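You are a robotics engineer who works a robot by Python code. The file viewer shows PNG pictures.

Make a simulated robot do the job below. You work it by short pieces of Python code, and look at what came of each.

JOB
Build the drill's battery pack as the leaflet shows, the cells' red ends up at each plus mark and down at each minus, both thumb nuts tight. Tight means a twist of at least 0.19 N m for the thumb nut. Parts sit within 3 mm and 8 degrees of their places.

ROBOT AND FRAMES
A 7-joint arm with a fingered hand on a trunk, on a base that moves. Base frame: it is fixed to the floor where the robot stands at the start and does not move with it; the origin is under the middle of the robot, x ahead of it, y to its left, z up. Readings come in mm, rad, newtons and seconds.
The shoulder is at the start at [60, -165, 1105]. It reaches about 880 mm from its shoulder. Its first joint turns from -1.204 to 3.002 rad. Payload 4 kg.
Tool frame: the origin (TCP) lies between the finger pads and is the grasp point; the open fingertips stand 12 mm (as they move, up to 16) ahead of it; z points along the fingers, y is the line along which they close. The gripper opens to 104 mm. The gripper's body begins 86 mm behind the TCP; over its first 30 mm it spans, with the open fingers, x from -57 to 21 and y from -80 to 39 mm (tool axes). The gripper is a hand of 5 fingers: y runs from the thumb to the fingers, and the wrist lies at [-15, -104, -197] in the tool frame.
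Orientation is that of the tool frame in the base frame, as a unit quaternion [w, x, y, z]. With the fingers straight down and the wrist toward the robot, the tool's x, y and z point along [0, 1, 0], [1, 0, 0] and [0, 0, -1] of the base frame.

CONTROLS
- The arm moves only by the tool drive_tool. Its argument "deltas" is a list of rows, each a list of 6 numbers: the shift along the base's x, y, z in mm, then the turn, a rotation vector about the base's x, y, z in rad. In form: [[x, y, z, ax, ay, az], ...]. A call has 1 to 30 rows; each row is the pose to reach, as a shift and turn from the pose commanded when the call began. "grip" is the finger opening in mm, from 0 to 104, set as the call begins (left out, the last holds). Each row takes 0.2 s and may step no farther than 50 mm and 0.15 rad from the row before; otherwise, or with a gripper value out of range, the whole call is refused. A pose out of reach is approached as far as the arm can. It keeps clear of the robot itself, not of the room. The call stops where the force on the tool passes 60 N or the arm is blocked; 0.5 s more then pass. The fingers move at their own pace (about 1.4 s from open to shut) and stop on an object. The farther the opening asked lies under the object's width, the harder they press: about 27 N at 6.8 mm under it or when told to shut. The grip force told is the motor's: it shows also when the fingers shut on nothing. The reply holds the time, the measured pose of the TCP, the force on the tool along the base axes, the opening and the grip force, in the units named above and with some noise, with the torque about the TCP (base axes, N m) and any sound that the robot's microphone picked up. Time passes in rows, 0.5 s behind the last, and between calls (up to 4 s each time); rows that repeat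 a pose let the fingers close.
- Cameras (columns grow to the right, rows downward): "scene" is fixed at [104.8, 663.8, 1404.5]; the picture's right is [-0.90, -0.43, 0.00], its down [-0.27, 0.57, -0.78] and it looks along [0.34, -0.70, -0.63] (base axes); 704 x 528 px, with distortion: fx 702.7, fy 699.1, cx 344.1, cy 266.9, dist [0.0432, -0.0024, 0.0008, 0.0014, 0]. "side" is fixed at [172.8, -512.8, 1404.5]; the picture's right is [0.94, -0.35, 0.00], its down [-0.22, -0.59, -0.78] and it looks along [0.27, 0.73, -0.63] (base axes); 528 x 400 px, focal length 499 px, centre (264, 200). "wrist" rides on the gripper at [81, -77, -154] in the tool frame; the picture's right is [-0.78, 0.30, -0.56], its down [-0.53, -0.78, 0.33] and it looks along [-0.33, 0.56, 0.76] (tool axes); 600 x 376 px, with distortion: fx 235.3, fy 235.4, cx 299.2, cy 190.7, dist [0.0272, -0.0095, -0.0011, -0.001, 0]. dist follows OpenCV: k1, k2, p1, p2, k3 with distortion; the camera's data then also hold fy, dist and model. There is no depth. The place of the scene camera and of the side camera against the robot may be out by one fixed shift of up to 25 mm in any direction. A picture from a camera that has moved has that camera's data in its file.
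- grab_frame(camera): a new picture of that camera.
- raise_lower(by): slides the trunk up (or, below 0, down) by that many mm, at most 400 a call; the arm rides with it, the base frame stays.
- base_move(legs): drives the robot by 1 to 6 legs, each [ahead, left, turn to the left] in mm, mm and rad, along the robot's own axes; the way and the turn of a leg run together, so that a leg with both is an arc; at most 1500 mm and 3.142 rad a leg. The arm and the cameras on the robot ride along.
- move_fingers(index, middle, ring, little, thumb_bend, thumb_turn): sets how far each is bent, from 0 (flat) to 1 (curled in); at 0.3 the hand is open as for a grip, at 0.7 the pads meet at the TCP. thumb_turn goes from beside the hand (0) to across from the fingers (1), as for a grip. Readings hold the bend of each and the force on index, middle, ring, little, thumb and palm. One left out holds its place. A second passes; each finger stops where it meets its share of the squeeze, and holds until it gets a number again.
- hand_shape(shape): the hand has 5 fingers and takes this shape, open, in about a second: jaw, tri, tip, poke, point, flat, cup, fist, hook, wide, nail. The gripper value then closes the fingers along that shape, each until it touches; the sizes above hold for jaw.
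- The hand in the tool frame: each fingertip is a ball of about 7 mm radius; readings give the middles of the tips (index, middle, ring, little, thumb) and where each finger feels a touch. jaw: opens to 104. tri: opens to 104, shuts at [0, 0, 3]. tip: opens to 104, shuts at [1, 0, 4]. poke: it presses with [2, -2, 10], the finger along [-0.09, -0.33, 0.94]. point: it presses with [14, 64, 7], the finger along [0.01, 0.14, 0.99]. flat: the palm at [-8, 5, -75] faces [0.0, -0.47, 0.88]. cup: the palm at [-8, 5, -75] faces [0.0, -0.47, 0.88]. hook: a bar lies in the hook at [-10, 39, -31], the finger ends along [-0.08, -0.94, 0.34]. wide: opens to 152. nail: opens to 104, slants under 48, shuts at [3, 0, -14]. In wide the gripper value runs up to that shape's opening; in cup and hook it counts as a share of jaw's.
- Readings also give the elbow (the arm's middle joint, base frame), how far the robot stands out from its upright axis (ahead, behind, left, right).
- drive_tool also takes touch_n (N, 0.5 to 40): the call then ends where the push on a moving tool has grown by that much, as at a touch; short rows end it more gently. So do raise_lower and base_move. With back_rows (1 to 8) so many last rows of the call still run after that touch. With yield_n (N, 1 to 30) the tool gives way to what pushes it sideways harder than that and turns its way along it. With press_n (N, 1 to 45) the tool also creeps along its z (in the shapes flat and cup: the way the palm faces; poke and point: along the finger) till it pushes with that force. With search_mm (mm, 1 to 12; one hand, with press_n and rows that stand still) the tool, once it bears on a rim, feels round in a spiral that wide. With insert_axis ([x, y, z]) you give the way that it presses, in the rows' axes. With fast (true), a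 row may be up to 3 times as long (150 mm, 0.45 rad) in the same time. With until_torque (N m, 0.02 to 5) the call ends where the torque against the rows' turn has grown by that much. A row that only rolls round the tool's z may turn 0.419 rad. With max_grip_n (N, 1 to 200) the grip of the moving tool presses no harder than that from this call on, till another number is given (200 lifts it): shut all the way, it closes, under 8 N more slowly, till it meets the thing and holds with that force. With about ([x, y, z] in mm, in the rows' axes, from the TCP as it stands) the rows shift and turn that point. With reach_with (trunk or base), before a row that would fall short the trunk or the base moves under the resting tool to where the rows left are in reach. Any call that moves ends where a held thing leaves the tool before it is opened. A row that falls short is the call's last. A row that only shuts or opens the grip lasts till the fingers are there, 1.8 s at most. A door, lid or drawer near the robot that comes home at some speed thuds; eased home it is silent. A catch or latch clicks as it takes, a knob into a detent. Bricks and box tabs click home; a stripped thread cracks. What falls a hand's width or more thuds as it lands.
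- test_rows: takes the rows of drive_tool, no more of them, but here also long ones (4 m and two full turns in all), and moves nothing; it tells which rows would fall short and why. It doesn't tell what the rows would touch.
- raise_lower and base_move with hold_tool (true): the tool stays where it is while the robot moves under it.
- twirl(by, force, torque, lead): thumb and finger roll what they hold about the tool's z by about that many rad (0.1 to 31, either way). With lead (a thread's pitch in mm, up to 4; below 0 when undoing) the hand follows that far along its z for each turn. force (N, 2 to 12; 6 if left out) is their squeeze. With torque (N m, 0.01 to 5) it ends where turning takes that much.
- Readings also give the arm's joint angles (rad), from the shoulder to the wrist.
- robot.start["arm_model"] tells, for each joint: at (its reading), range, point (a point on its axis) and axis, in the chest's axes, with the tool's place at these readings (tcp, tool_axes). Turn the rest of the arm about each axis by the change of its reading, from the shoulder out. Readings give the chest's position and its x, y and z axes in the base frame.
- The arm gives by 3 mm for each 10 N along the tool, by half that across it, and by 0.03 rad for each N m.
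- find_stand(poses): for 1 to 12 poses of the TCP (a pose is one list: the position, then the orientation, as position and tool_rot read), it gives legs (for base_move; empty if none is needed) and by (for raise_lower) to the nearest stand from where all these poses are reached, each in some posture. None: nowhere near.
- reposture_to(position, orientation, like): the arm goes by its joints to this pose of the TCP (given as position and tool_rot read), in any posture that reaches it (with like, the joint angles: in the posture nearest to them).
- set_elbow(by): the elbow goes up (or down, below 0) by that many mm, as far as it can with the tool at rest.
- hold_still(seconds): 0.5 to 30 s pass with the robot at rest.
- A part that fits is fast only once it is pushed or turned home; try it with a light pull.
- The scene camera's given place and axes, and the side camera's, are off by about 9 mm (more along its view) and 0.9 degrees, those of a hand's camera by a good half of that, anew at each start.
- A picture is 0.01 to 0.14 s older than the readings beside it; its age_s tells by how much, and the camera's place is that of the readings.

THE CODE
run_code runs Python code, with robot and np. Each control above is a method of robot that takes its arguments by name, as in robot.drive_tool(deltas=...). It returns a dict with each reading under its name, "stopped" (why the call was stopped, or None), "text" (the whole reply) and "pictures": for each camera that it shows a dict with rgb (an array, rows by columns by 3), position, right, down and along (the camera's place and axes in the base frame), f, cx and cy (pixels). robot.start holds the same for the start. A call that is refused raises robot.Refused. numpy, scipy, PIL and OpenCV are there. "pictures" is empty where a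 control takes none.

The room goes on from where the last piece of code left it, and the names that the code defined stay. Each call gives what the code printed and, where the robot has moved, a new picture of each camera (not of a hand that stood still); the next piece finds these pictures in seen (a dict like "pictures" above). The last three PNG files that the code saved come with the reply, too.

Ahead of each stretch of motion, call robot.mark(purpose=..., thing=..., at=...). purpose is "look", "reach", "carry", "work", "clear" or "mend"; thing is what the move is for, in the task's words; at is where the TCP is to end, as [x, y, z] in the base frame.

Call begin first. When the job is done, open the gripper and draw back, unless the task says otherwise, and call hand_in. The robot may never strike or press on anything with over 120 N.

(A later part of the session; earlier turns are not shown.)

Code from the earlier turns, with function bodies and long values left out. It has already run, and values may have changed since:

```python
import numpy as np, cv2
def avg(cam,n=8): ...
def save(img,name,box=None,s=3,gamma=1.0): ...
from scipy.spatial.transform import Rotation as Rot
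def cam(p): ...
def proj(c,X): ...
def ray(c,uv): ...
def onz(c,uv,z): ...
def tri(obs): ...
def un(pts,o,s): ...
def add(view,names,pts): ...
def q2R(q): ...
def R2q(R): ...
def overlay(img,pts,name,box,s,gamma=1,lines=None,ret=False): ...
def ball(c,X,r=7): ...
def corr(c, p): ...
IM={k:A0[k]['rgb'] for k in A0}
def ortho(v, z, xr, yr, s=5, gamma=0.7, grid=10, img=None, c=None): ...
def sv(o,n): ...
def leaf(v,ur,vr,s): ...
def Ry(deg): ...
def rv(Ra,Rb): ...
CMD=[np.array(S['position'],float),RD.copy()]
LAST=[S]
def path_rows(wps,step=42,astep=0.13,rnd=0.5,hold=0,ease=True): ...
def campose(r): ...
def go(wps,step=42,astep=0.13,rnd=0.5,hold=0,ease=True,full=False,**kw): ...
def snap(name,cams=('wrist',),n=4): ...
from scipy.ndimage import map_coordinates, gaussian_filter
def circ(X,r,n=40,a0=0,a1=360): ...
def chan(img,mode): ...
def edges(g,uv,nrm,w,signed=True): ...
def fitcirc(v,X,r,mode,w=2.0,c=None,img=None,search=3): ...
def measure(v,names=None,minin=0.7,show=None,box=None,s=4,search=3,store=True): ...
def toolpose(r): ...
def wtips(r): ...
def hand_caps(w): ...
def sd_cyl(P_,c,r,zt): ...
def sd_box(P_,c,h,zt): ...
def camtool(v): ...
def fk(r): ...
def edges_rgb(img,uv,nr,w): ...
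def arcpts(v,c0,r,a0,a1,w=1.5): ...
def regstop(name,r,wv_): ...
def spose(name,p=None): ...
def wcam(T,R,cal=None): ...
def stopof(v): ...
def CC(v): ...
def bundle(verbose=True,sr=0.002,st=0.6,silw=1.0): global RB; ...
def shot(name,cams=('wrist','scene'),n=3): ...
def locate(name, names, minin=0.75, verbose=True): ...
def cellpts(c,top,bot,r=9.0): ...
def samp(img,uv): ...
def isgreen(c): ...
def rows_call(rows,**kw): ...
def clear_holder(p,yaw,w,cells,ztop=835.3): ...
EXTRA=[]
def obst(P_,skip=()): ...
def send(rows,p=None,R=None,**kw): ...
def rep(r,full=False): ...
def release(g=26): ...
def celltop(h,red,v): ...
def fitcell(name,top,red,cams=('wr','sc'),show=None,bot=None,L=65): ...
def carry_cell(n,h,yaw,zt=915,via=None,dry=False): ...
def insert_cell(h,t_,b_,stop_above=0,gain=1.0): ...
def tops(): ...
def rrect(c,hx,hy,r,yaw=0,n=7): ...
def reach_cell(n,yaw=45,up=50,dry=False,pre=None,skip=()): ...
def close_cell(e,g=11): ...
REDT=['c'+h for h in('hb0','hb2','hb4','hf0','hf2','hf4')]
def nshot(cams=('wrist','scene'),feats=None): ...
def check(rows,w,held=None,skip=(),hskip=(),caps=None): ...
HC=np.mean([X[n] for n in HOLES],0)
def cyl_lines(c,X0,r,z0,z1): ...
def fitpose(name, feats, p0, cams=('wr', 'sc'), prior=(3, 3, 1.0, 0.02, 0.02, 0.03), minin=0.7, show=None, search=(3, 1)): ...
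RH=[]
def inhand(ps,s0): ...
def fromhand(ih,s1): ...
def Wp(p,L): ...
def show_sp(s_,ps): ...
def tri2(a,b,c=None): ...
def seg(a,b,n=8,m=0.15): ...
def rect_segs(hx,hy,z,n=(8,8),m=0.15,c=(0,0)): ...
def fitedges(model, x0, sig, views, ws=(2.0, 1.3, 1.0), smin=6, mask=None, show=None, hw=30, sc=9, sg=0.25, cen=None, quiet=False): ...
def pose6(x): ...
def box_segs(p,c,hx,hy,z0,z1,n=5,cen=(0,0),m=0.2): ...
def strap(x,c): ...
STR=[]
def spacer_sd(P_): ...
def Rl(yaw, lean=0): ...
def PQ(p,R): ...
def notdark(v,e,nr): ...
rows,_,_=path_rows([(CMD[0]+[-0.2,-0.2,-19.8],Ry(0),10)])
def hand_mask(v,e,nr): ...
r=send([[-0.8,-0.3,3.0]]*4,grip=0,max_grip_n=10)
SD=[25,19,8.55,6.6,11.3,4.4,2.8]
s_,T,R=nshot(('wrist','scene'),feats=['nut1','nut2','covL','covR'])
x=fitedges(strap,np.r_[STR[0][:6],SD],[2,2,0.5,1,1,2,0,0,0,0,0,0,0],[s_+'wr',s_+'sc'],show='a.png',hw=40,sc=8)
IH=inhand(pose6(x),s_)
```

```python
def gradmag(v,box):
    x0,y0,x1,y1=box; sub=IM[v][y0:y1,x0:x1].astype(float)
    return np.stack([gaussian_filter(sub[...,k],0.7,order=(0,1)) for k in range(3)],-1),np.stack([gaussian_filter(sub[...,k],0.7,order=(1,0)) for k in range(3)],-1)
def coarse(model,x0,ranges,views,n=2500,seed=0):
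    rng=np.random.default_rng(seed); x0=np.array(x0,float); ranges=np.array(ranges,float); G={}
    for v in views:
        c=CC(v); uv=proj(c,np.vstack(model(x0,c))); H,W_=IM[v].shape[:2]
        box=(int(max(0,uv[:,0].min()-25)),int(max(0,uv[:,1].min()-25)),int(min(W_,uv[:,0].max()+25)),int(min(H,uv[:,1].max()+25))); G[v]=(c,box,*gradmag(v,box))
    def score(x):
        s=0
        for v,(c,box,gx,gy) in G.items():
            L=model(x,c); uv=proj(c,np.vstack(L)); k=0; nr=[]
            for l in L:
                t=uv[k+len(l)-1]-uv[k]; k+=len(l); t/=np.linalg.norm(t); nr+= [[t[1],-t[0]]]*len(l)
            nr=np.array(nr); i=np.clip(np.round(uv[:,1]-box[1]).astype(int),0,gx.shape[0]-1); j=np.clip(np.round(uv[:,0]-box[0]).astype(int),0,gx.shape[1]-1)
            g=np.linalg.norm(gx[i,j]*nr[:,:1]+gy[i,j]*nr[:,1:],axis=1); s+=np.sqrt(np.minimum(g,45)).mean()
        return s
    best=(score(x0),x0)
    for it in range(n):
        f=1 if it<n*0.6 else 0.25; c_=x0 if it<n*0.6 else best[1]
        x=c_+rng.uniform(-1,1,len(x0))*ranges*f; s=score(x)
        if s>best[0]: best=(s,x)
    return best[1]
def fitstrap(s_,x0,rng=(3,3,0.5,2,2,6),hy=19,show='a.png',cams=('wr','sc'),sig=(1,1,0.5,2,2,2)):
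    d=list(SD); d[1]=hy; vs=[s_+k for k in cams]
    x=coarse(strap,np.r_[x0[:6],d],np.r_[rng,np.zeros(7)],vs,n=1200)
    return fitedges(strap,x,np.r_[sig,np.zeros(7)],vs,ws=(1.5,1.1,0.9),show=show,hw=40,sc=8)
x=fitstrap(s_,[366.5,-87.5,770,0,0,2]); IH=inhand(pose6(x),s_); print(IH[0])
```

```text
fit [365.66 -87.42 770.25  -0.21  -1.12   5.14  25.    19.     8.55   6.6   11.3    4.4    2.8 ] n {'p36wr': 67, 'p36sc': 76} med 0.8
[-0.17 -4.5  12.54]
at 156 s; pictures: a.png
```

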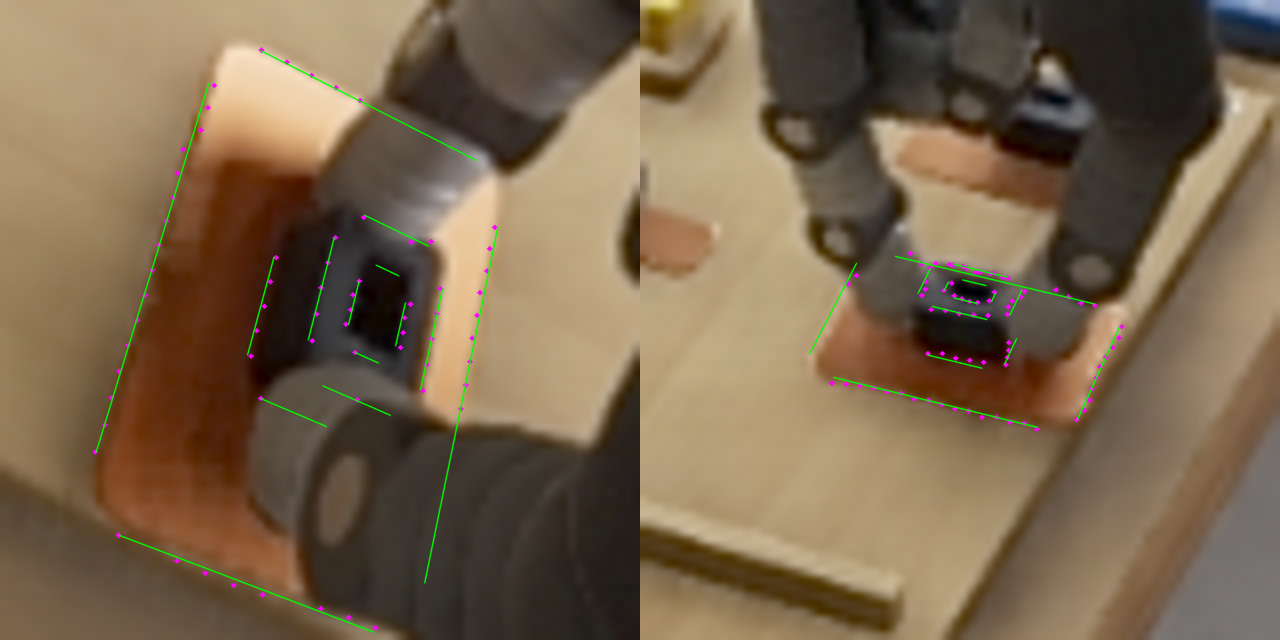

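```python
def tool_for(IH,pos,Robj=np.eye(3)):
    R=Robj@IH[1].T; return np.array(pos,float)-R@IH[0],R
def yawof(R): y=R@[0,1,0]; return np.degrees(np.arctan2(y[1],y[0]))
def held_pts(IH,L): return np.array(L)@IH[1].T+IH[0]
def strap_pts(hy): return np.vstack([rrect([0,0,-1.3],25,hy,3)]+[np.c_[np.full(9,xx),np.linspace(-hy,hy,9),np.full(9,-1.3)] for xx in np.linspace(-25,25,11)])
post=HC+[0,33,0]
t,Rt=tool_for(IH,[post[0],post[1],848.0],Rot.from_euler('xyz',[*x[3:5],0],degrees=True).as_matrix()); print(t,yawof(Rt))
Rt=Ry(yawof(Rt)); t=t+[2.2,-1.0,-0.8]
p=CMD[0].copy()
rows,_,_=path_rows([(p+[0,0,14],CMD[1],9),(p+[3,25,60],CMD[1],28),([395,100,900],Rt,42),([t[0],t[1]-100,909],Rt,42),([t[0],t[1]-15,907],Rt,40),([t[0],t[1],893],Rt,18),(t,Rt,14)])
tx=robot.test_rows(deltas=rows.round(4).tolist())['text']; print(tx[:100]); cl=check(rows,18,held=held_pts(IH,strap_pts(19)),skip=('table',),hskip=('table',))
robot.mark(purpose='carry',thing='first wide copper strap, onto the left post',at=[float(t[0]),float(t[1]),849.0])
if tx.startswith('every') and cl>2:
    r=send(rows); print(r['fingertips'][0],r['fingertips'][4])
    s_,T,R=nshot(('wrist','scene','side'),feats=RH+REDT)
    p0=fromhand(IH,s_); x=fitstrap(s_,np.r_[p0[:3],np.degrees(p0[3:])],rng=(2,2,1,4,4,4)); print(inhand(pose6(x),s_)[0],post-x[:3])
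```

```text
[408.94 282.3  860.52] -5.292818401004585
every row is in reach
fingertips at the last pose, as now bent (base frame): [[419.0, 283.0, 857.0],
rows 17 clear [('held-post33', 3.4, 17.0), ('post33', 7.2, 17.0), ('held-sL', 9.8, 17.0), ('held-hf0', 9.9, 17.0), ('held-hf1', 10.1, 17.0)]
t 160.4 pos [409.3 281.5 860.9] d [-1.84  0.2   1.18] drot [ 0.15 -0.17  0.03] F [0.0, 0.0, 0.0] M [0.0, 0.0, 0.0] w 10.0 g 9.6 ff [9.8, 0.0, 0.0, 0.0, 9.7, 0.0] 
    touch: [[0.4, 5.7, 4.3], -, -, -, [0.9, -12.6, 3.5]]
[0.8, 9.7, 4.7] [1.3, -16.6, 3.2]
p37 n 8 rms 0.06 true [408.79 281.83 860.99] true-cmd [-2.35  0.53  1.27] [ 0.19 -0.15 -0.17] true-read [-0.51  0.33  0.09]
fit [406.77 282.23 847.59  -0.05  -1.69  -2.74  25.    19.     8.55   6.6   11.3    4.4    2.8 ] n {'p37wr': 71, 'p37sc': 67} med 0.93
[ 0.16 -2.08 13.39] [ -2.36   0.38 -47.21]
at 160 s; pictures: scene, wrist, side, a.png
```

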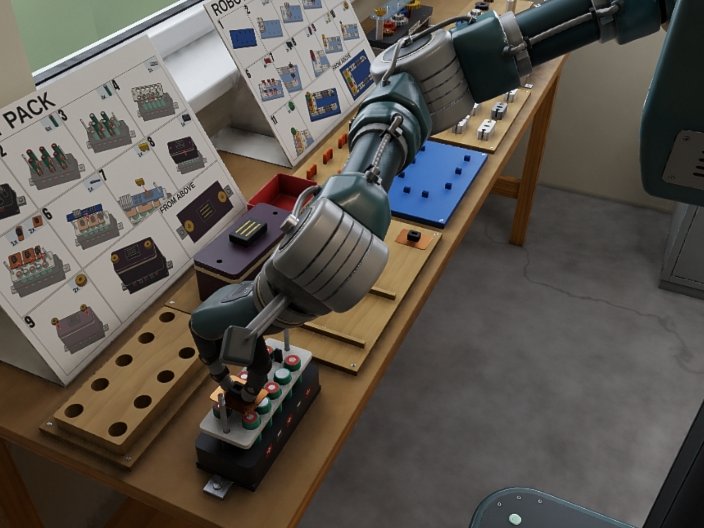

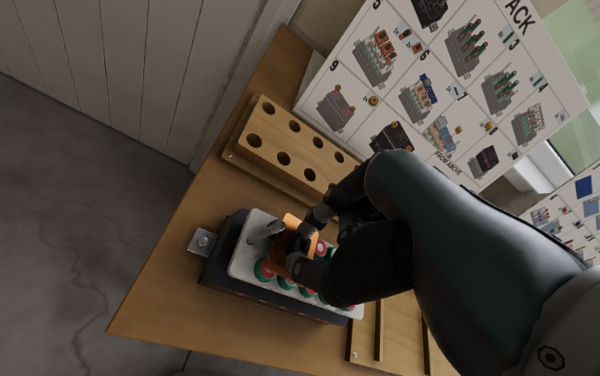

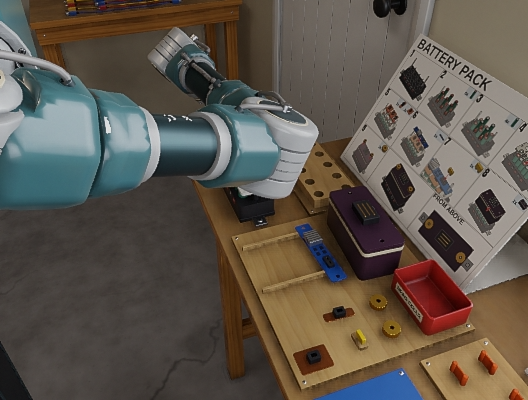

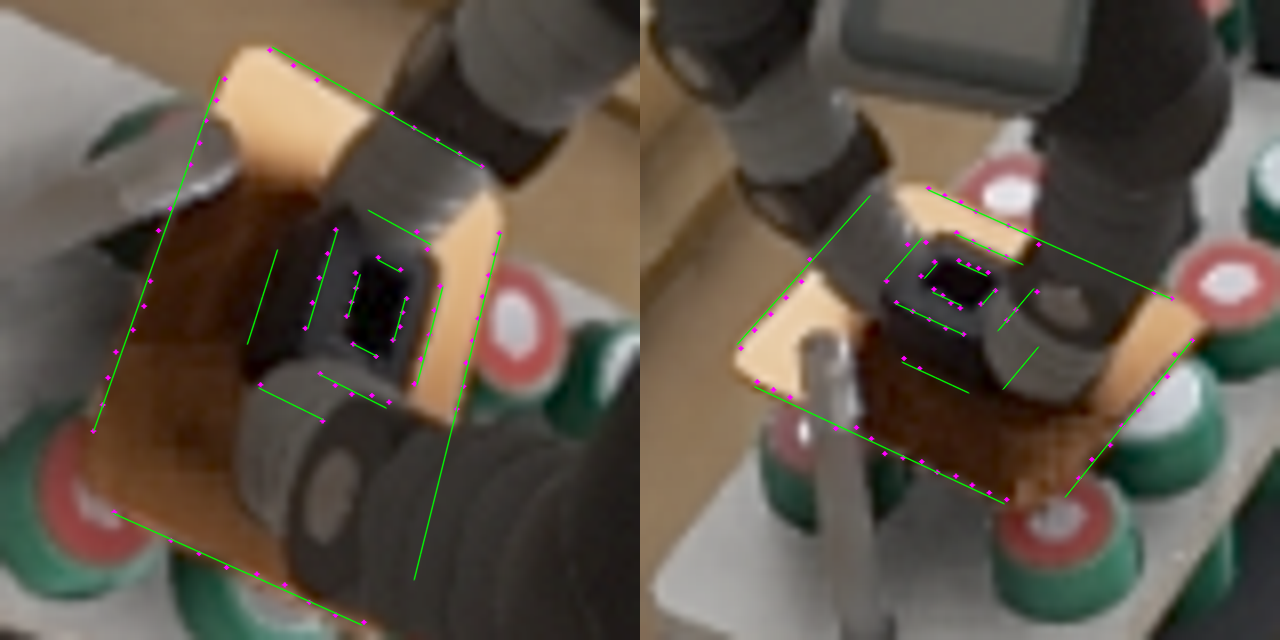

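```python
o=[-2.2,0.35]; rr=[0,0.015,np.radians(2.7)]
rows=np.array([[*o,-z,*rr] for z in(0.5,1.5,3,4.5,6.5,8.5,10.5,12,13.5)])
z0=LAST[0]['position'][2]; r=send(rows,touch_n=3); print('went',z0-r['position'][2],r['fingertips'][0],r['fingertips'][4])
IH=inhand(pose6(x),s_)
s_,T,R=nshot(('wrist','scene'),feats=RH+REDT)
p0=fromhand(IH,s_); x=fitstrap(s_,np.r_[p0[:3],np.degrees(p0[3:])],rng=(2,2,1,4,4,4)); print(inhand(pose6(x),s_)[0],post-x[:3])
```

```text
t 162.2 pos [408.3 281.5 856.7] d [-0.64 -0.15  0.61] drot [-0.13 -0.21  0.16] F [-0.3, -0.4, -0.6] M [-0.01, 0.01, 0.0] w 10.0 g 9.9 ff [10.5, 0.0, 0.1, 0.0, 10.1, 0.0] STOP
    touch: [[1.7, 6.7, 5.4], -, -, -, [0.0, -11.3, 2.9]]
    stopped in row 7: the force on the tool changed by as much as was asked; the commanded pose now lies on the row's line, as far along as the tool got
went 4.199999999999932 [0.8, 9.7, 4.7] [-1.3, -17.4, 2.8]
p38 n 8 rms 0.05 true [407.62 282.15 856.12] true-cmd [-1.32  0.5   0.03] [-0.14 -0.21 -0.06] true-read [-0.68  0.65 -0.58]
fit [404.9  282.48 843.54  -1.32  -0.63   1.08  25.    19.     8.55   6.6   11.3    4.4    2.8 ] n {'p38wr': 68, 'p38sc': 62} med 0.85
[ 0.24 -2.59 12.61] [ -0.5    0.14 -43.15]
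at 162 s; pictures: scene, wrist, side, a.png
```

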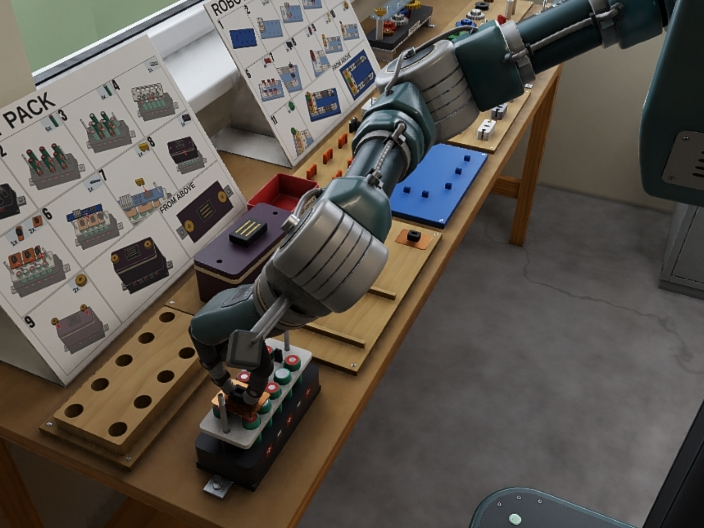

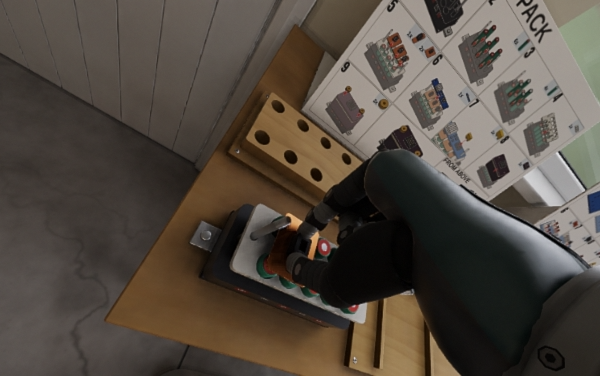

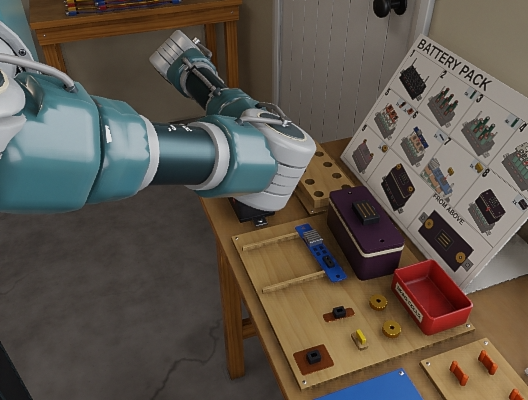

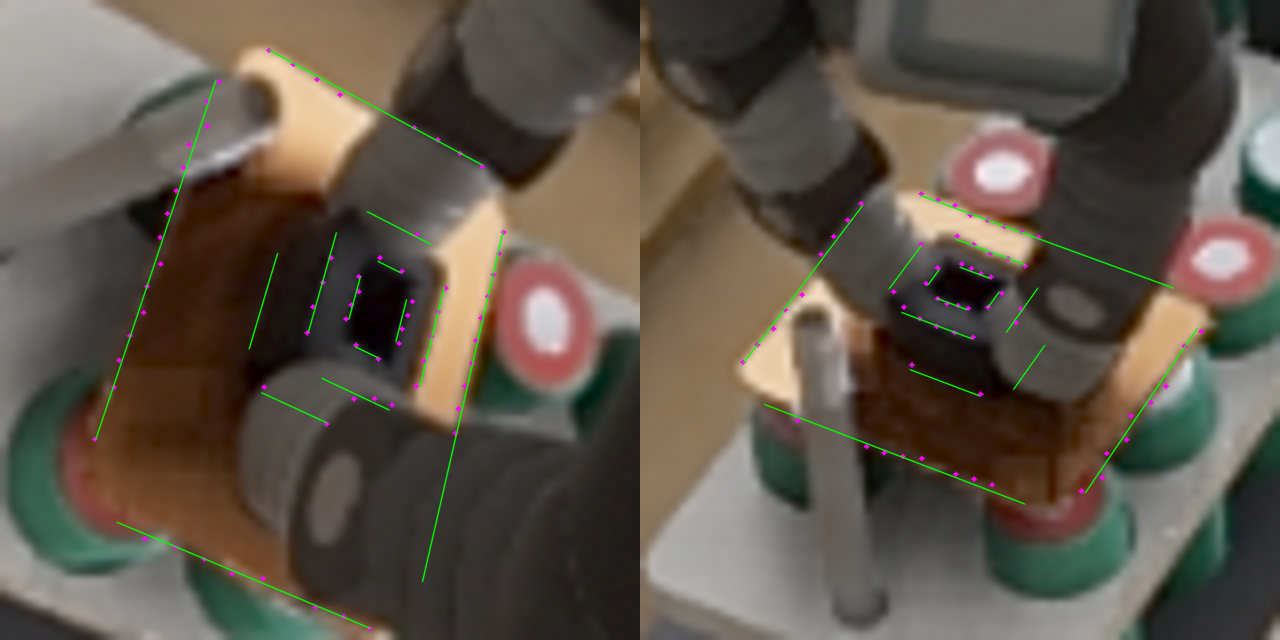

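```python
tl=[]
for v,py in(('p2wr',33),('p3wr',33),('p7wr',33),('p33wr',33),('p7wr',-11),('p7wr',-44),('p3wr',-11),('p33wr',-44)):
    c=CC(v); S_=HC+[0,py,0]; m_=proj(c,S_+[0,0,38])[0].astype(int)
    L=[proj(c,rrect([S_[0],S_[1],842.4],3.2,1.2,0.01)),proj(c,rrect([S_[0],S_[1],840.8],4,2,0.01))]
    t=overlay(IM[v],None,None,(m_[0]-20,m_[1]-20,m_[0]+20,m_[1]+20),10,0.5,L,ret=True); tl.append(cv2.copyMakeBorder(t,0,400-t.shape[0],0,400-t.shape[1],0))
sv(np.vstack([np.hstack(tl[:4]),np.hstack(tl[4:])]),'a.png')
tl=[]
for v,py in(('p2wr',33),('p3wr',33),('p7wr',33),('p33wr',33),('p7wr',-11),('p7wr',-44),('p3wr',-11),('p33wr',-44)):
    c=CC(v); S_=HC+[0,py,0]; m_=proj(c,S_+[0,0,38])[0].astype(int)
    t=overlay(IM[v],None,None,(m_[0]-20,m_[1]-20,m_[0]+20,m_[1]+20),10,0.5,None,ret=True); tl.append(cv2.copyMakeBorder(t,0,400-t.shape[0],0,400-t.shape[1],0))
sv(np.vstack([np.hstack(tl[:4]),np.hstack(tl[4:])]),'b.png')
```

```text
at 162 s; pictures: a.png, b.png
```

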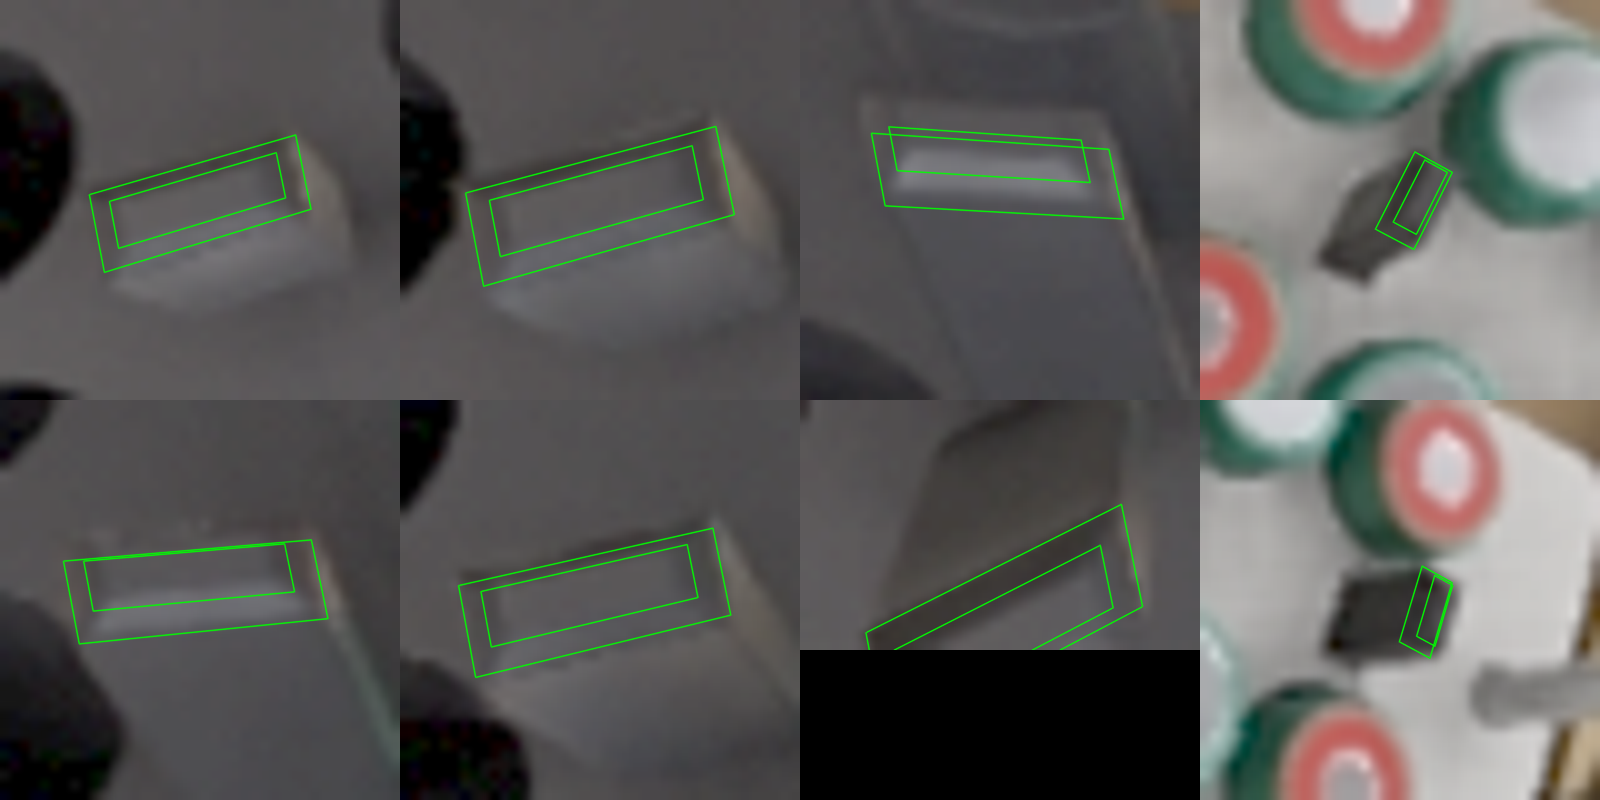

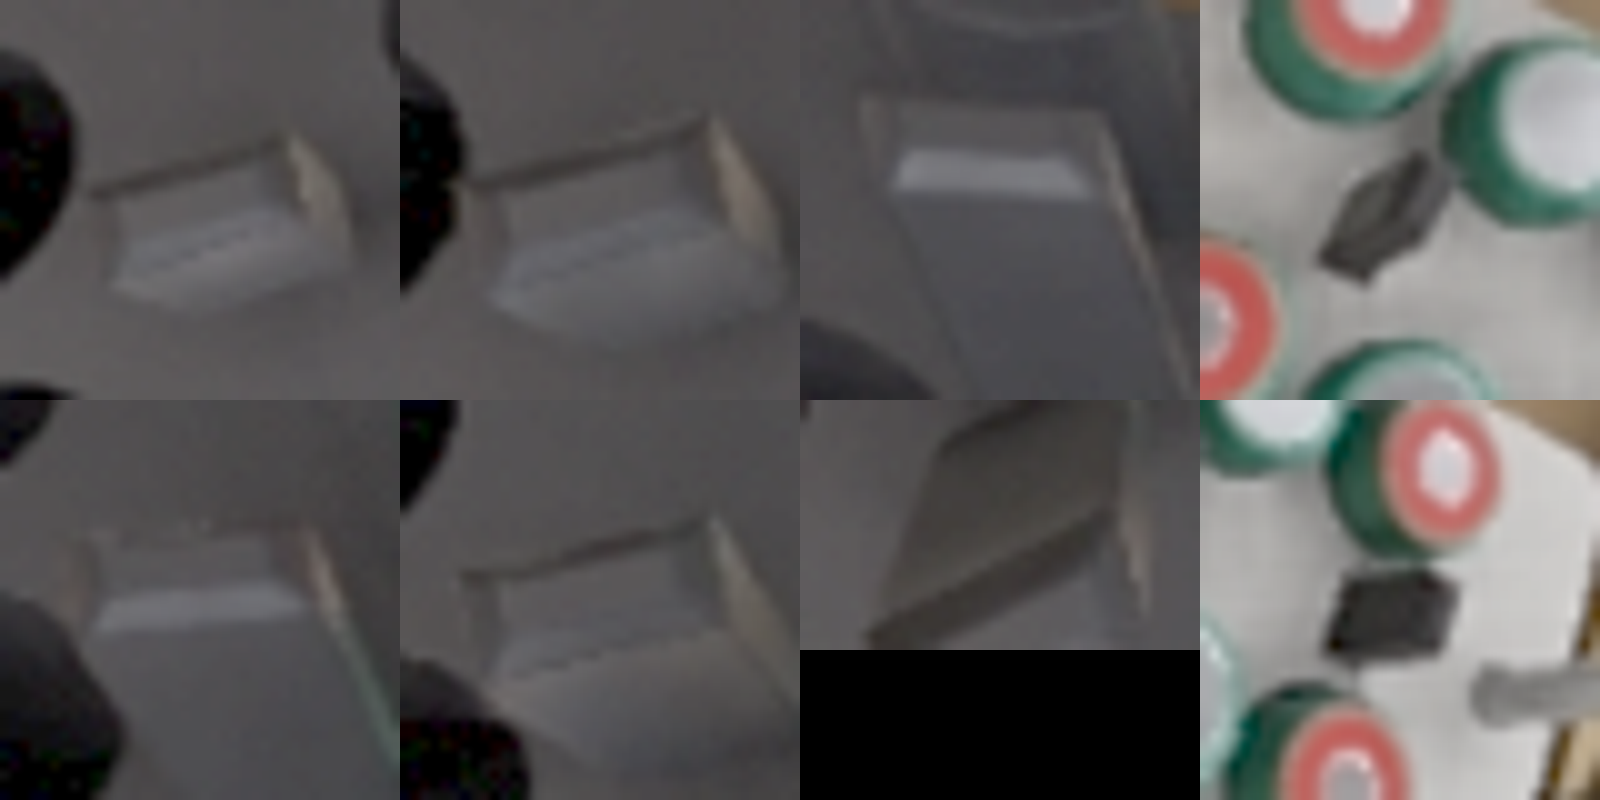

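```python
o=[-0.7,0.15]; rr=[0.01,0.0,np.radians(-0.9)]
rows=np.array([[*o,-z,*rr] for z in(-0.3,0.7,2,3.5,5,6.5,8,9)])
z0=LAST[0]['position'][2]; r=send(rows,touch_n=6); print('went',z0-r['position'][2],r['fingertips'][0],r['fingertips'][4])
IH=inhand(pose6(x),s_)
s_,T,R=nshot(('wrist','scene'),feats=RH+REDT)
p0=fromhand(IH,s_); x=fitstrap(s_,np.r_[p0[:3],np.degrees(p0[3:])],rng=(2,2,1,4,4,4)); print(inhand(pose6(x),s_)[0],post-x[:3])
```

```text
t 164.0 pos [408.9 280.9 849.7] d [ 0.66 -0.9   2.61] drot [-0.3   0.03 -0.07] F [3.7, 1.1, 2.6] M [-0.01, -0.1, 0.03] w 10.0 g 10.2 ff [16.3, 0.0, 0.1, 0.0, 9.4, 0.0] 
    touch: [[0.9, 7.4, 6.9], -, -, -, [0.0, -11.6, 2.9]]
went 7.0 [0.8, 9.7, 4.7] [-1.3, -17.4, 2.8]
p39 n 8 rms 0.05 true [407.06 282.32 849.71] true-cmd [-1.18  0.52  2.62] [-0.15 -0.08 -0.17] true-read [-1.84  1.42  0.01]
fit [404.4  282.48 837.1   -0.76  -0.71  -0.19  25.    19.     8.55   6.6   11.3    4.4    2.8 ] n {'p39wr': 71, 'p39sc': 71} med 0.8
[-0.08 -2.49 12.65] [  0.     0.13 -36.71]
at 164 s; pictures: scene, wrist, side, a.png
```

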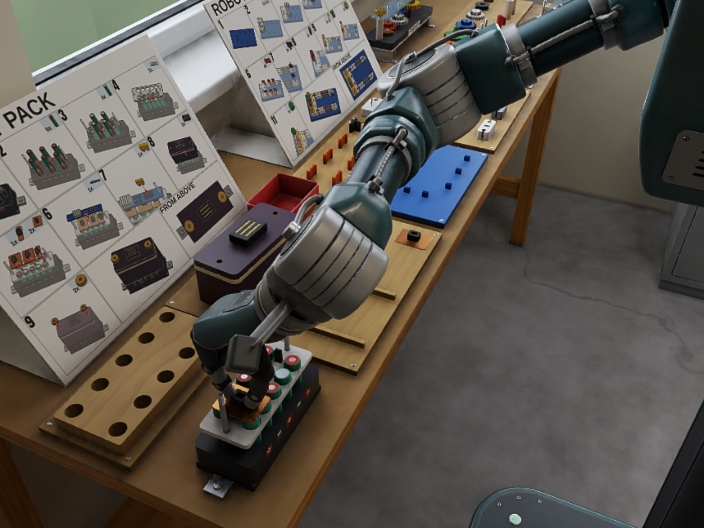

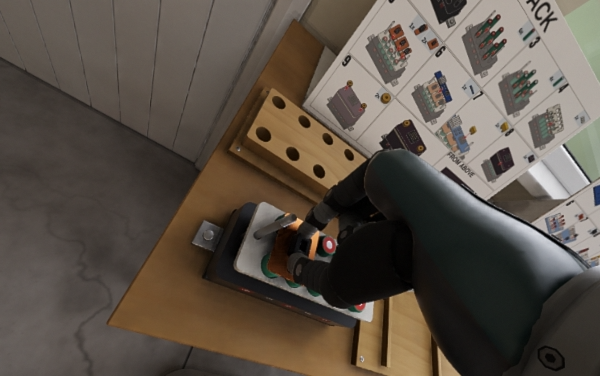

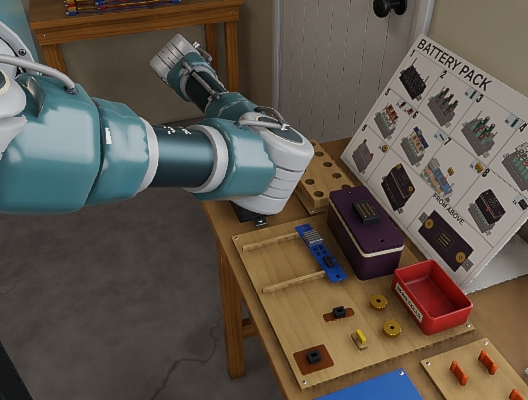

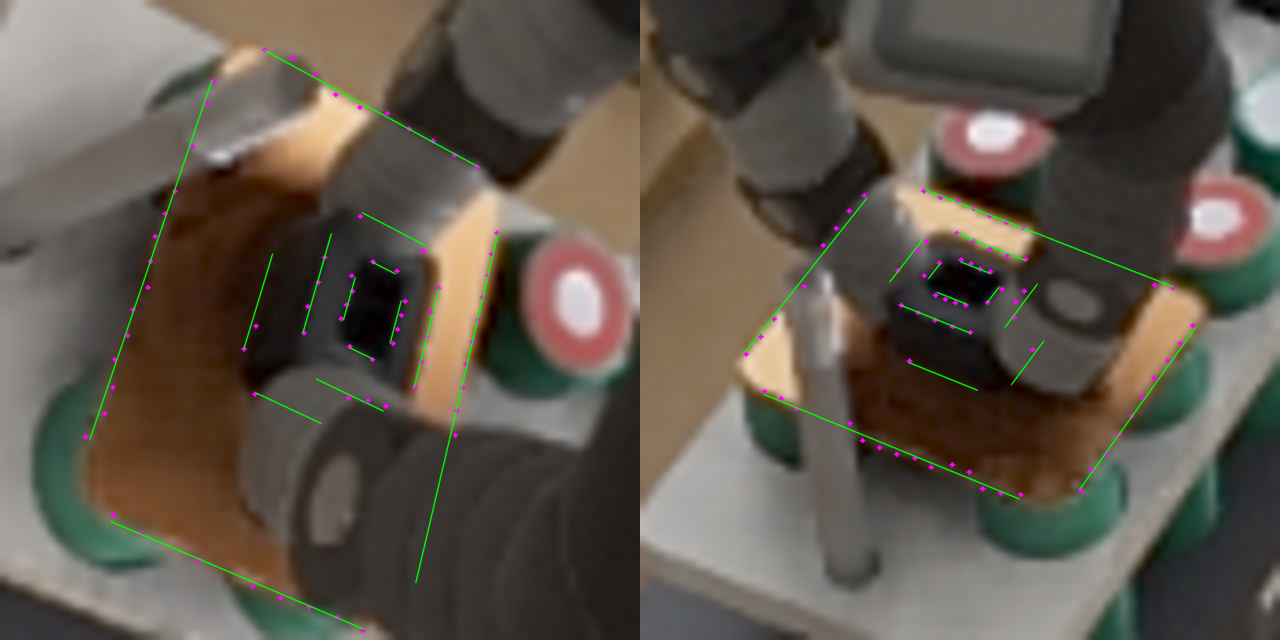

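```python
EXTRA.append(('strap1',lambda P_:np.minimum(sd_box(P_,HC[:2]+[0,33],np.array([25,19]),837.1),sd_box(P_,HC[:2]+[0,33],np.array([8.6,6.7]),848.4))))
robot.mark(purpose='clear',thing='first wide strap in its place',at=[float(v) for v in CMD[0]+[0,0,3]])
r=send([[0.2,0,1.5],[0.2,0,3],[0.2,0,3]],grip=27)
tg=np.r_[STR[1][:2],782.9]; b=np.array([2.2,-0.9,-1.2])
robot.mark(purpose='reach',thing='second wide copper strap',at=[float(v) for v in tg])
p=CMD[0].copy()
rows,_,_=path_rows([(p+[0,0,16],CMD[1],12),([p[0],p[1]-5,900],CMD[1],25),([p[0]-8,150,905],Ry(0),42),(tg+b+[0,35,55],Ry(0),45),(tg+b+[0,0,30],Ry(0),22),(tg+b+[0,0,16],Ry(0),12)])
tx=robot.test_rows(deltas=rows.round(4).tolist())['text']; print(tx[:200]); cl=check(rows,27,skip=('strap1',))
if tx.startswith('every') and cl>1:
    r=send(rows); print(r['fingertips'][0],r['fingertips'][4])
    s_,T,R=nshot(('wrist','scene'),feats=['nut1','nut2','covL','covR'])
    x=fitedges(strap,np.r_[STR[1][:6],SD],[2,2,0.2,0,0,2,0,0,0,0,0,0,0],[s_+'wr'],show='a.png',hw=45,sc=7); print((np.r_[x[:2],770.1]-T)@R)
    fitedges(strap,np.r_[HC[0],HC[1]+33,837,0,0,0,SD],[1,1,1,1,1,2,0,0,0,0,0,0,0],[s_+'sc'],show='b.png',hw=45,sc=7)
```

```text
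t 165.1 pos [407.7 281.9 851.5] d [-0.74  0.1   1.41] drot [-0.29  0.19 -0.07] F [0.5, -0.4, 0.1] M [-0.03, -0.01, 0.01] w 28.9 g 0.1 ff [0.0, 0.0, 0.0, 0.0, 0.0, 0.0] 
every row is in reach
fingertips at the last pose, as now bent (base frame): [[396.0, -151.0, 794.0], [372.0, -160.0, 853.0], [369.0, -176.0, 860.0], [367.0, -187.0, 866.0], [351.0, -152.0, 795.0]]
rows 16 clear [('hf0', 3.7, 0.0), ('hf1', 3.8, 0.0), ('hb1', 4.0, 0.0), ('hb0', 4.3, 0.0), ('post33', 6.3, 0.0)]
t 169.3 pos [ 374.  -150.6  797.6] d [-1.9   0.09 -0.1 ] drot [ 0.16  0.   -0.16] F [-0.2, 0.5, -0.5] M [0.0, -0.04, -0.02] w 28.1 g 0.0 ff [0.0, 0.0, 0.1, 0.0, 0.1, 0.0] 
[0.2, 21.5, 4.0] [0.2, -22.2, 3.6]
p40 n 2 rms 0.05 true [ 373.74 -150.24  797.12] true-cmd [-2.16  0.45 -0.58] [ 0.13 -0.02 -0.13] true-read [-0.26  0.36 -0.48]
fit [ 373.58 -149.59  770.33    0.      0.     -0.21   25.     19.      8.55    6.6    11.3     4.4     2.8 ] n {'p40wr': 87} med 0.69
[ 0.59 -0.18 27.02]
fit [404.31 282.1  836.14   0.29  -0.44  -1.21  25.    19.     8.55   6.6   11.3    4.4    2.8 ] n {'p40sc': 90} med 0.76
at 169 s; pictures: scene, wrist, side, a.png, b.png
```

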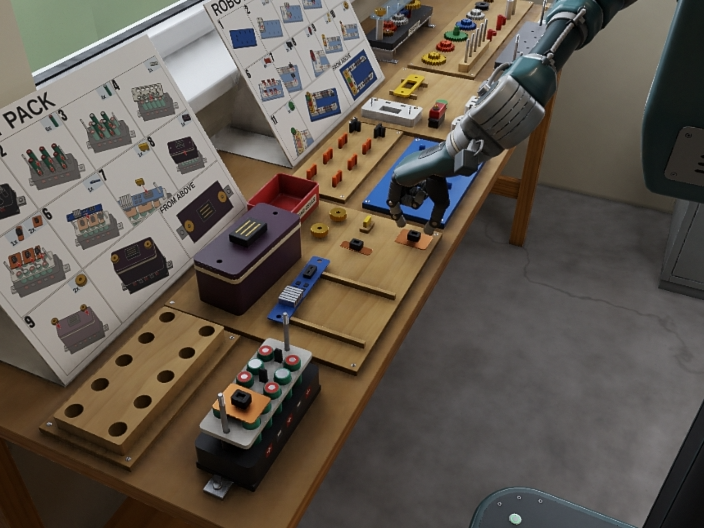

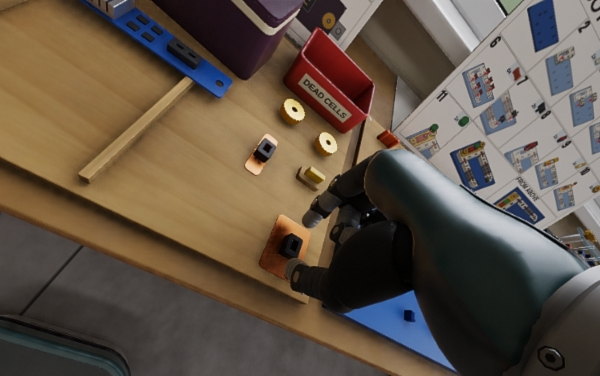

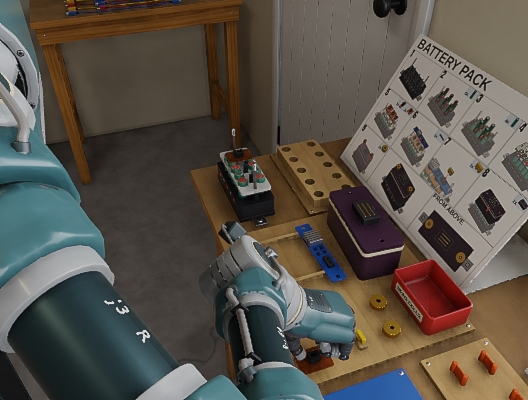

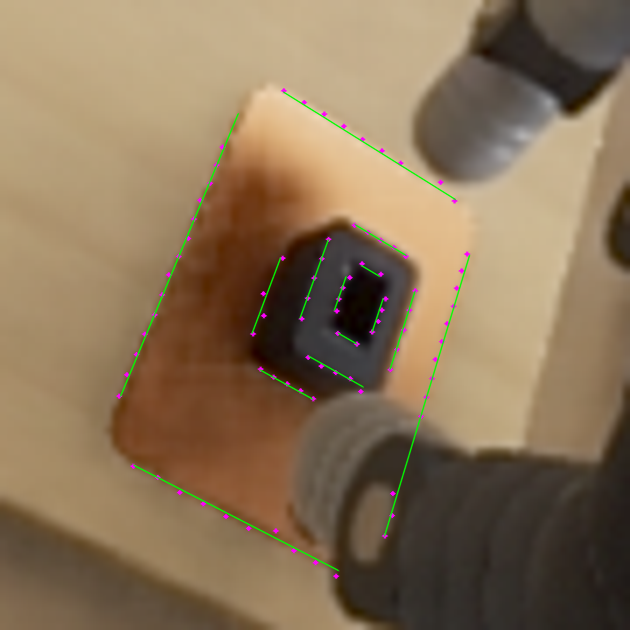

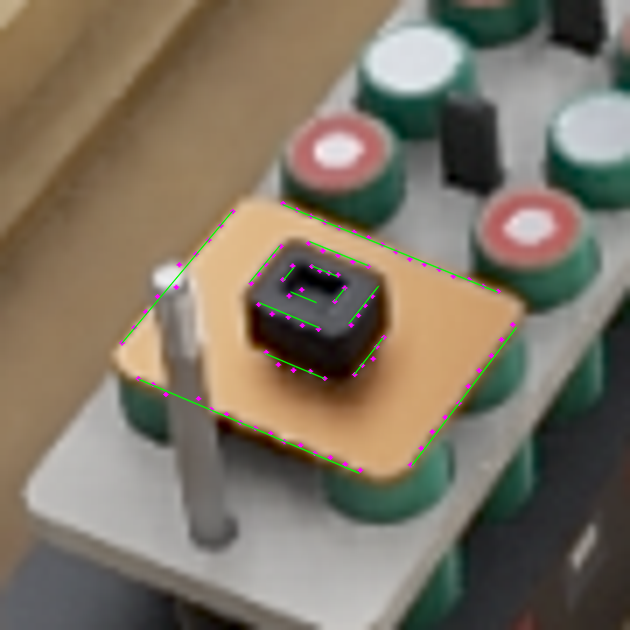

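```python
rows,_,_=path_rows([(CMD[0]+[0.2,0.2,-13.9],Ry(0),8)]); r=send(rows)
r=send([[0]*6]*5,grip=0,max_grip_n=9); print(r['fingertips'][0],r['fingertips'][4])
s_,T,R=nshot(('wrist','scene'),feats=['nut1','nut2','covL','covR'])
x=fitstrap(s_,[373.3,-149.6,770.1,0,0,0],rng=(3,1.5,0.3,1,1,6)); IH=inhand(pose6(x),s_); print(IH[0])
```

```text
t 170.4 pos [ 375.5 -150.5  782.6] d [-0.6  -0.01 -1.2 ] drot [ 0.24 -0.08 -0.16] F [-0.1, -0.2, 0.3] M [0.0, 0.01, -0.01] w 28.1 g 0.1 ff [0.0, 0.0, 0.1, 0.0, 0.0, 0.0] 
t 172.5 pos [ 375.7 -150.3  782.9] d [-0.4   0.19 -0.9 ] drot [ 0.24 -0.08 -0.16] F [-0.2, 0.0, 0.4] M [0.01, -0.02, -0.02] w 12.7 g 8.8 ff [8.7, 0.0, 0.0, 0.0, 8.7, 0.0] 
    mean force: [0.23, -0.11, 0.09]
    touch: [[0.9, 8.4, 4.4], -, -, -, [-0.1, -10.5, 2.3]]
[1.8, 12.0, 3.6] [0.1, -16.0, 2.9]
p41 n 2 rms 0.03 true [ 374.73 -150.12  783.47] true-cmd [-1.37  0.37 -0.33] [ 0.13 -0.06 -0.12] true-read [-0.97  0.18  0.57]
fit [ 373.23 -150.08  770.6    -3.08   -0.13    0.6    25.     19.      8.55    6.6    11.3     4.4     2.8 ] n {'p41wr': 67, 'p41sc': 78} med 0.76
[ 0.01 -1.51 12.87]
at 173 s; pictures: scene, wrist, side, a.png
```

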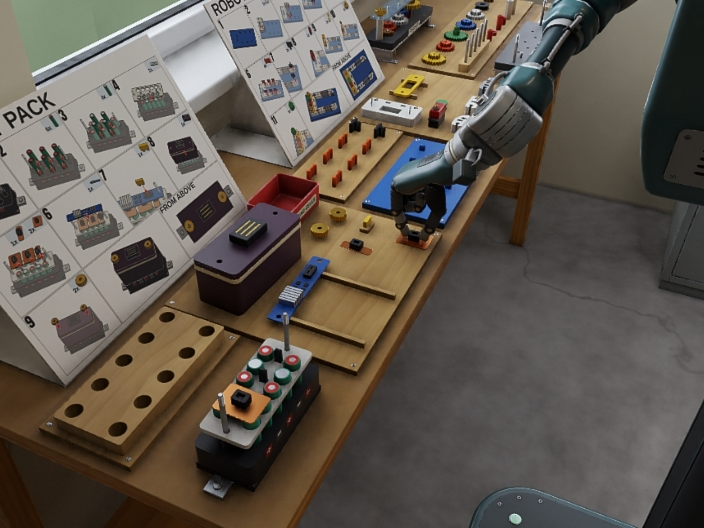

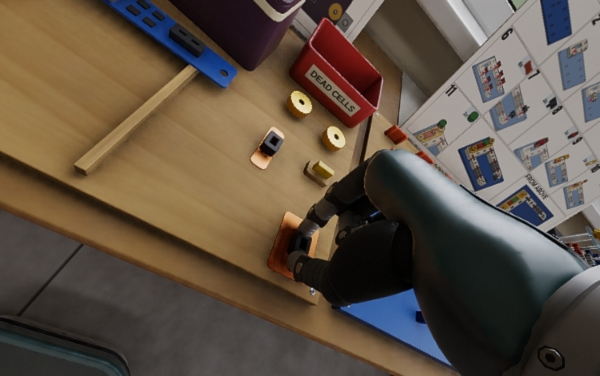

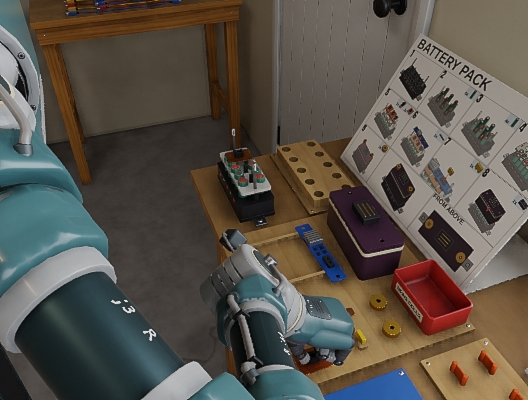

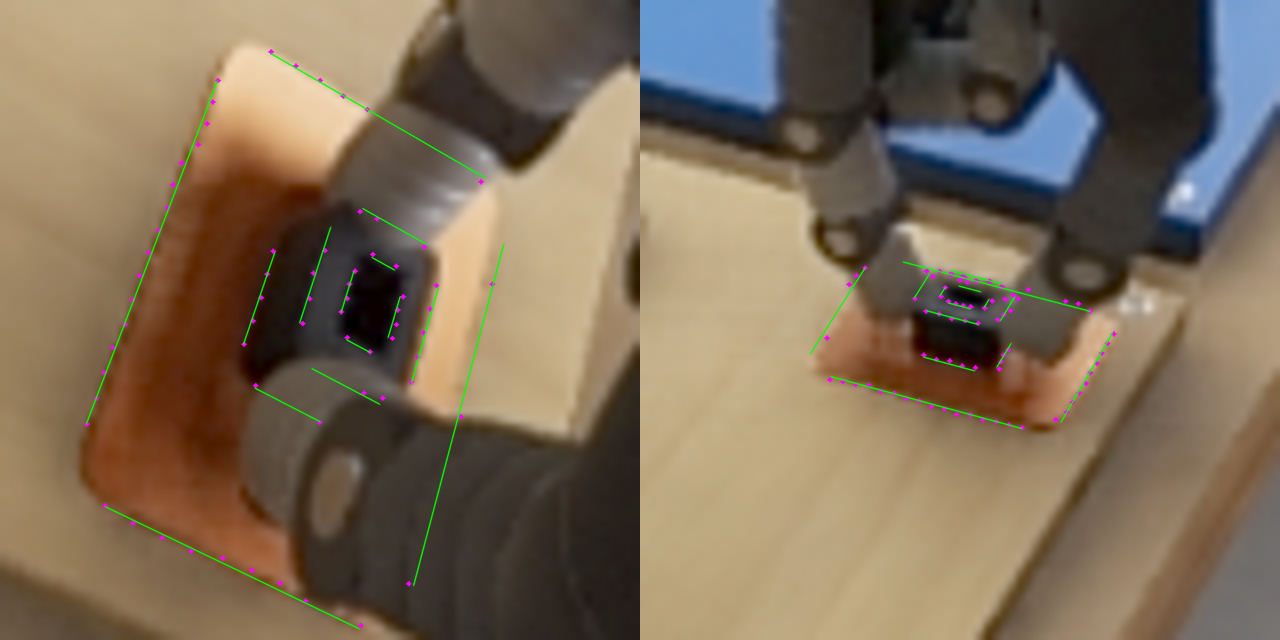

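```python
x=fitstrap(s_,[373.3,-149.8,770.1,0,0,0.5],rng=(1,1,0.1,0.3,0.3,2),sig=(1,1,0.2,0.5,0.5,2),show=None); IH=inhand(pose6(x),s_); print(IH[0])
post=HC+[0,-11,0]
t,Rt=tool_for(IH,[post[0],post[1],848.3]); Rt=Ry(yawof(Rt)); t=t+[1.8,-0.6,-0.6]
p=CMD[0].copy()
rows,_,_=path_rows([(p+[0,0,14],CMD[1],9),(p+[3,25,55],CMD[1],28),([395,80,900],Rt,44),([t[0],t[1]-70,909],Rt,42),([t[0],t[1]-12,909],Rt,35),([t[0],t[1],895],Rt,18),(t,Rt,14)])
tx=robot.test_rows(deltas=rows.round(4).tolist())['text']; print(tx[:100]); cl=check(rows,18,held=held_pts(IH,strap_pts(19)),skip=('table',),hskip=('table',))
robot.mark(purpose='carry',thing='second wide copper strap, onto the middle post',at=[float(t[0]),float(t[1]),849.5])
if tx.startswith('every') and cl>2:
    r=send(rows); print(r['fingertips'][0],r['fingertips'][4])
    s_,T,R=nshot(('wrist','scene'),feats=RH+REDT)
    p0=fromhand(IH,s_); x=fitstrap(s_,np.r_[p0[:3],np.degrees(p0[3:])],rng=(2,2,0.4,3,3,4),sig=(1,1,0.25,1.5,1.5,2)); print(inhand(pose6(x),s_)[0],post-x[:3])
```

```text
fit [ 373.35 -149.69  770.21   -0.19    0.08    1.54   25.     19.      8.55    6.6    11.3     4.4     2.8 ] n {'p41wr': 72, 'p41sc': 74} med 0.81
[ 0.4  -1.4  13.26]
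every row is in reach
fingertips at the last pose, as now bent (base frame): [[418.0, 238.0, 857.0],
rows 17 clear [('held-post-11', 3.9, 17.0), ('post-11', 10.1, 17.0), ('held-hb2', 10.9, 17.0), ('held-hf2', 11.0, 17.0), ('held-hb3', 11.1, 17.0)]
t 176.3 pos [406.2 237.9 861.4] d [-1.36  0.4   0.44] drot [-0.24  0.08  0.04] F [-0.9, -0.3, -0.1] M [0.01, -0.03, -0.05] w 12.7 g 9.0 ff [8.5, 0.0, 0.0, 0.0, 8.5, 0.0] 
    touch: [[1.6, 8.1, 4.0], -, -, -, [1.2, -9.8, 2.8]]
[1.8, 12.0, 3.6] [1.1, -16.1, 2.6]
p42 n 10 rms 0.06 true [405.57 238.87 861.3 ] true-cmd [-1.99  1.37  0.33] [-0.25  0.02 -0.17] true-read [-0.63  0.97 -0.1 ]
fit [404.48 239.4  847.72  -0.38   1.34  -1.68  25.    19.     8.55   6.6   11.3    4.4    2.8 ] n {'p42wr': 65, 'p42sc': 66} med 0.79
[ 0.56 -1.11 13.57] [ -0.07  -0.79 -47.34]
at 176 s; pictures: scene, wrist, side, a.png
```

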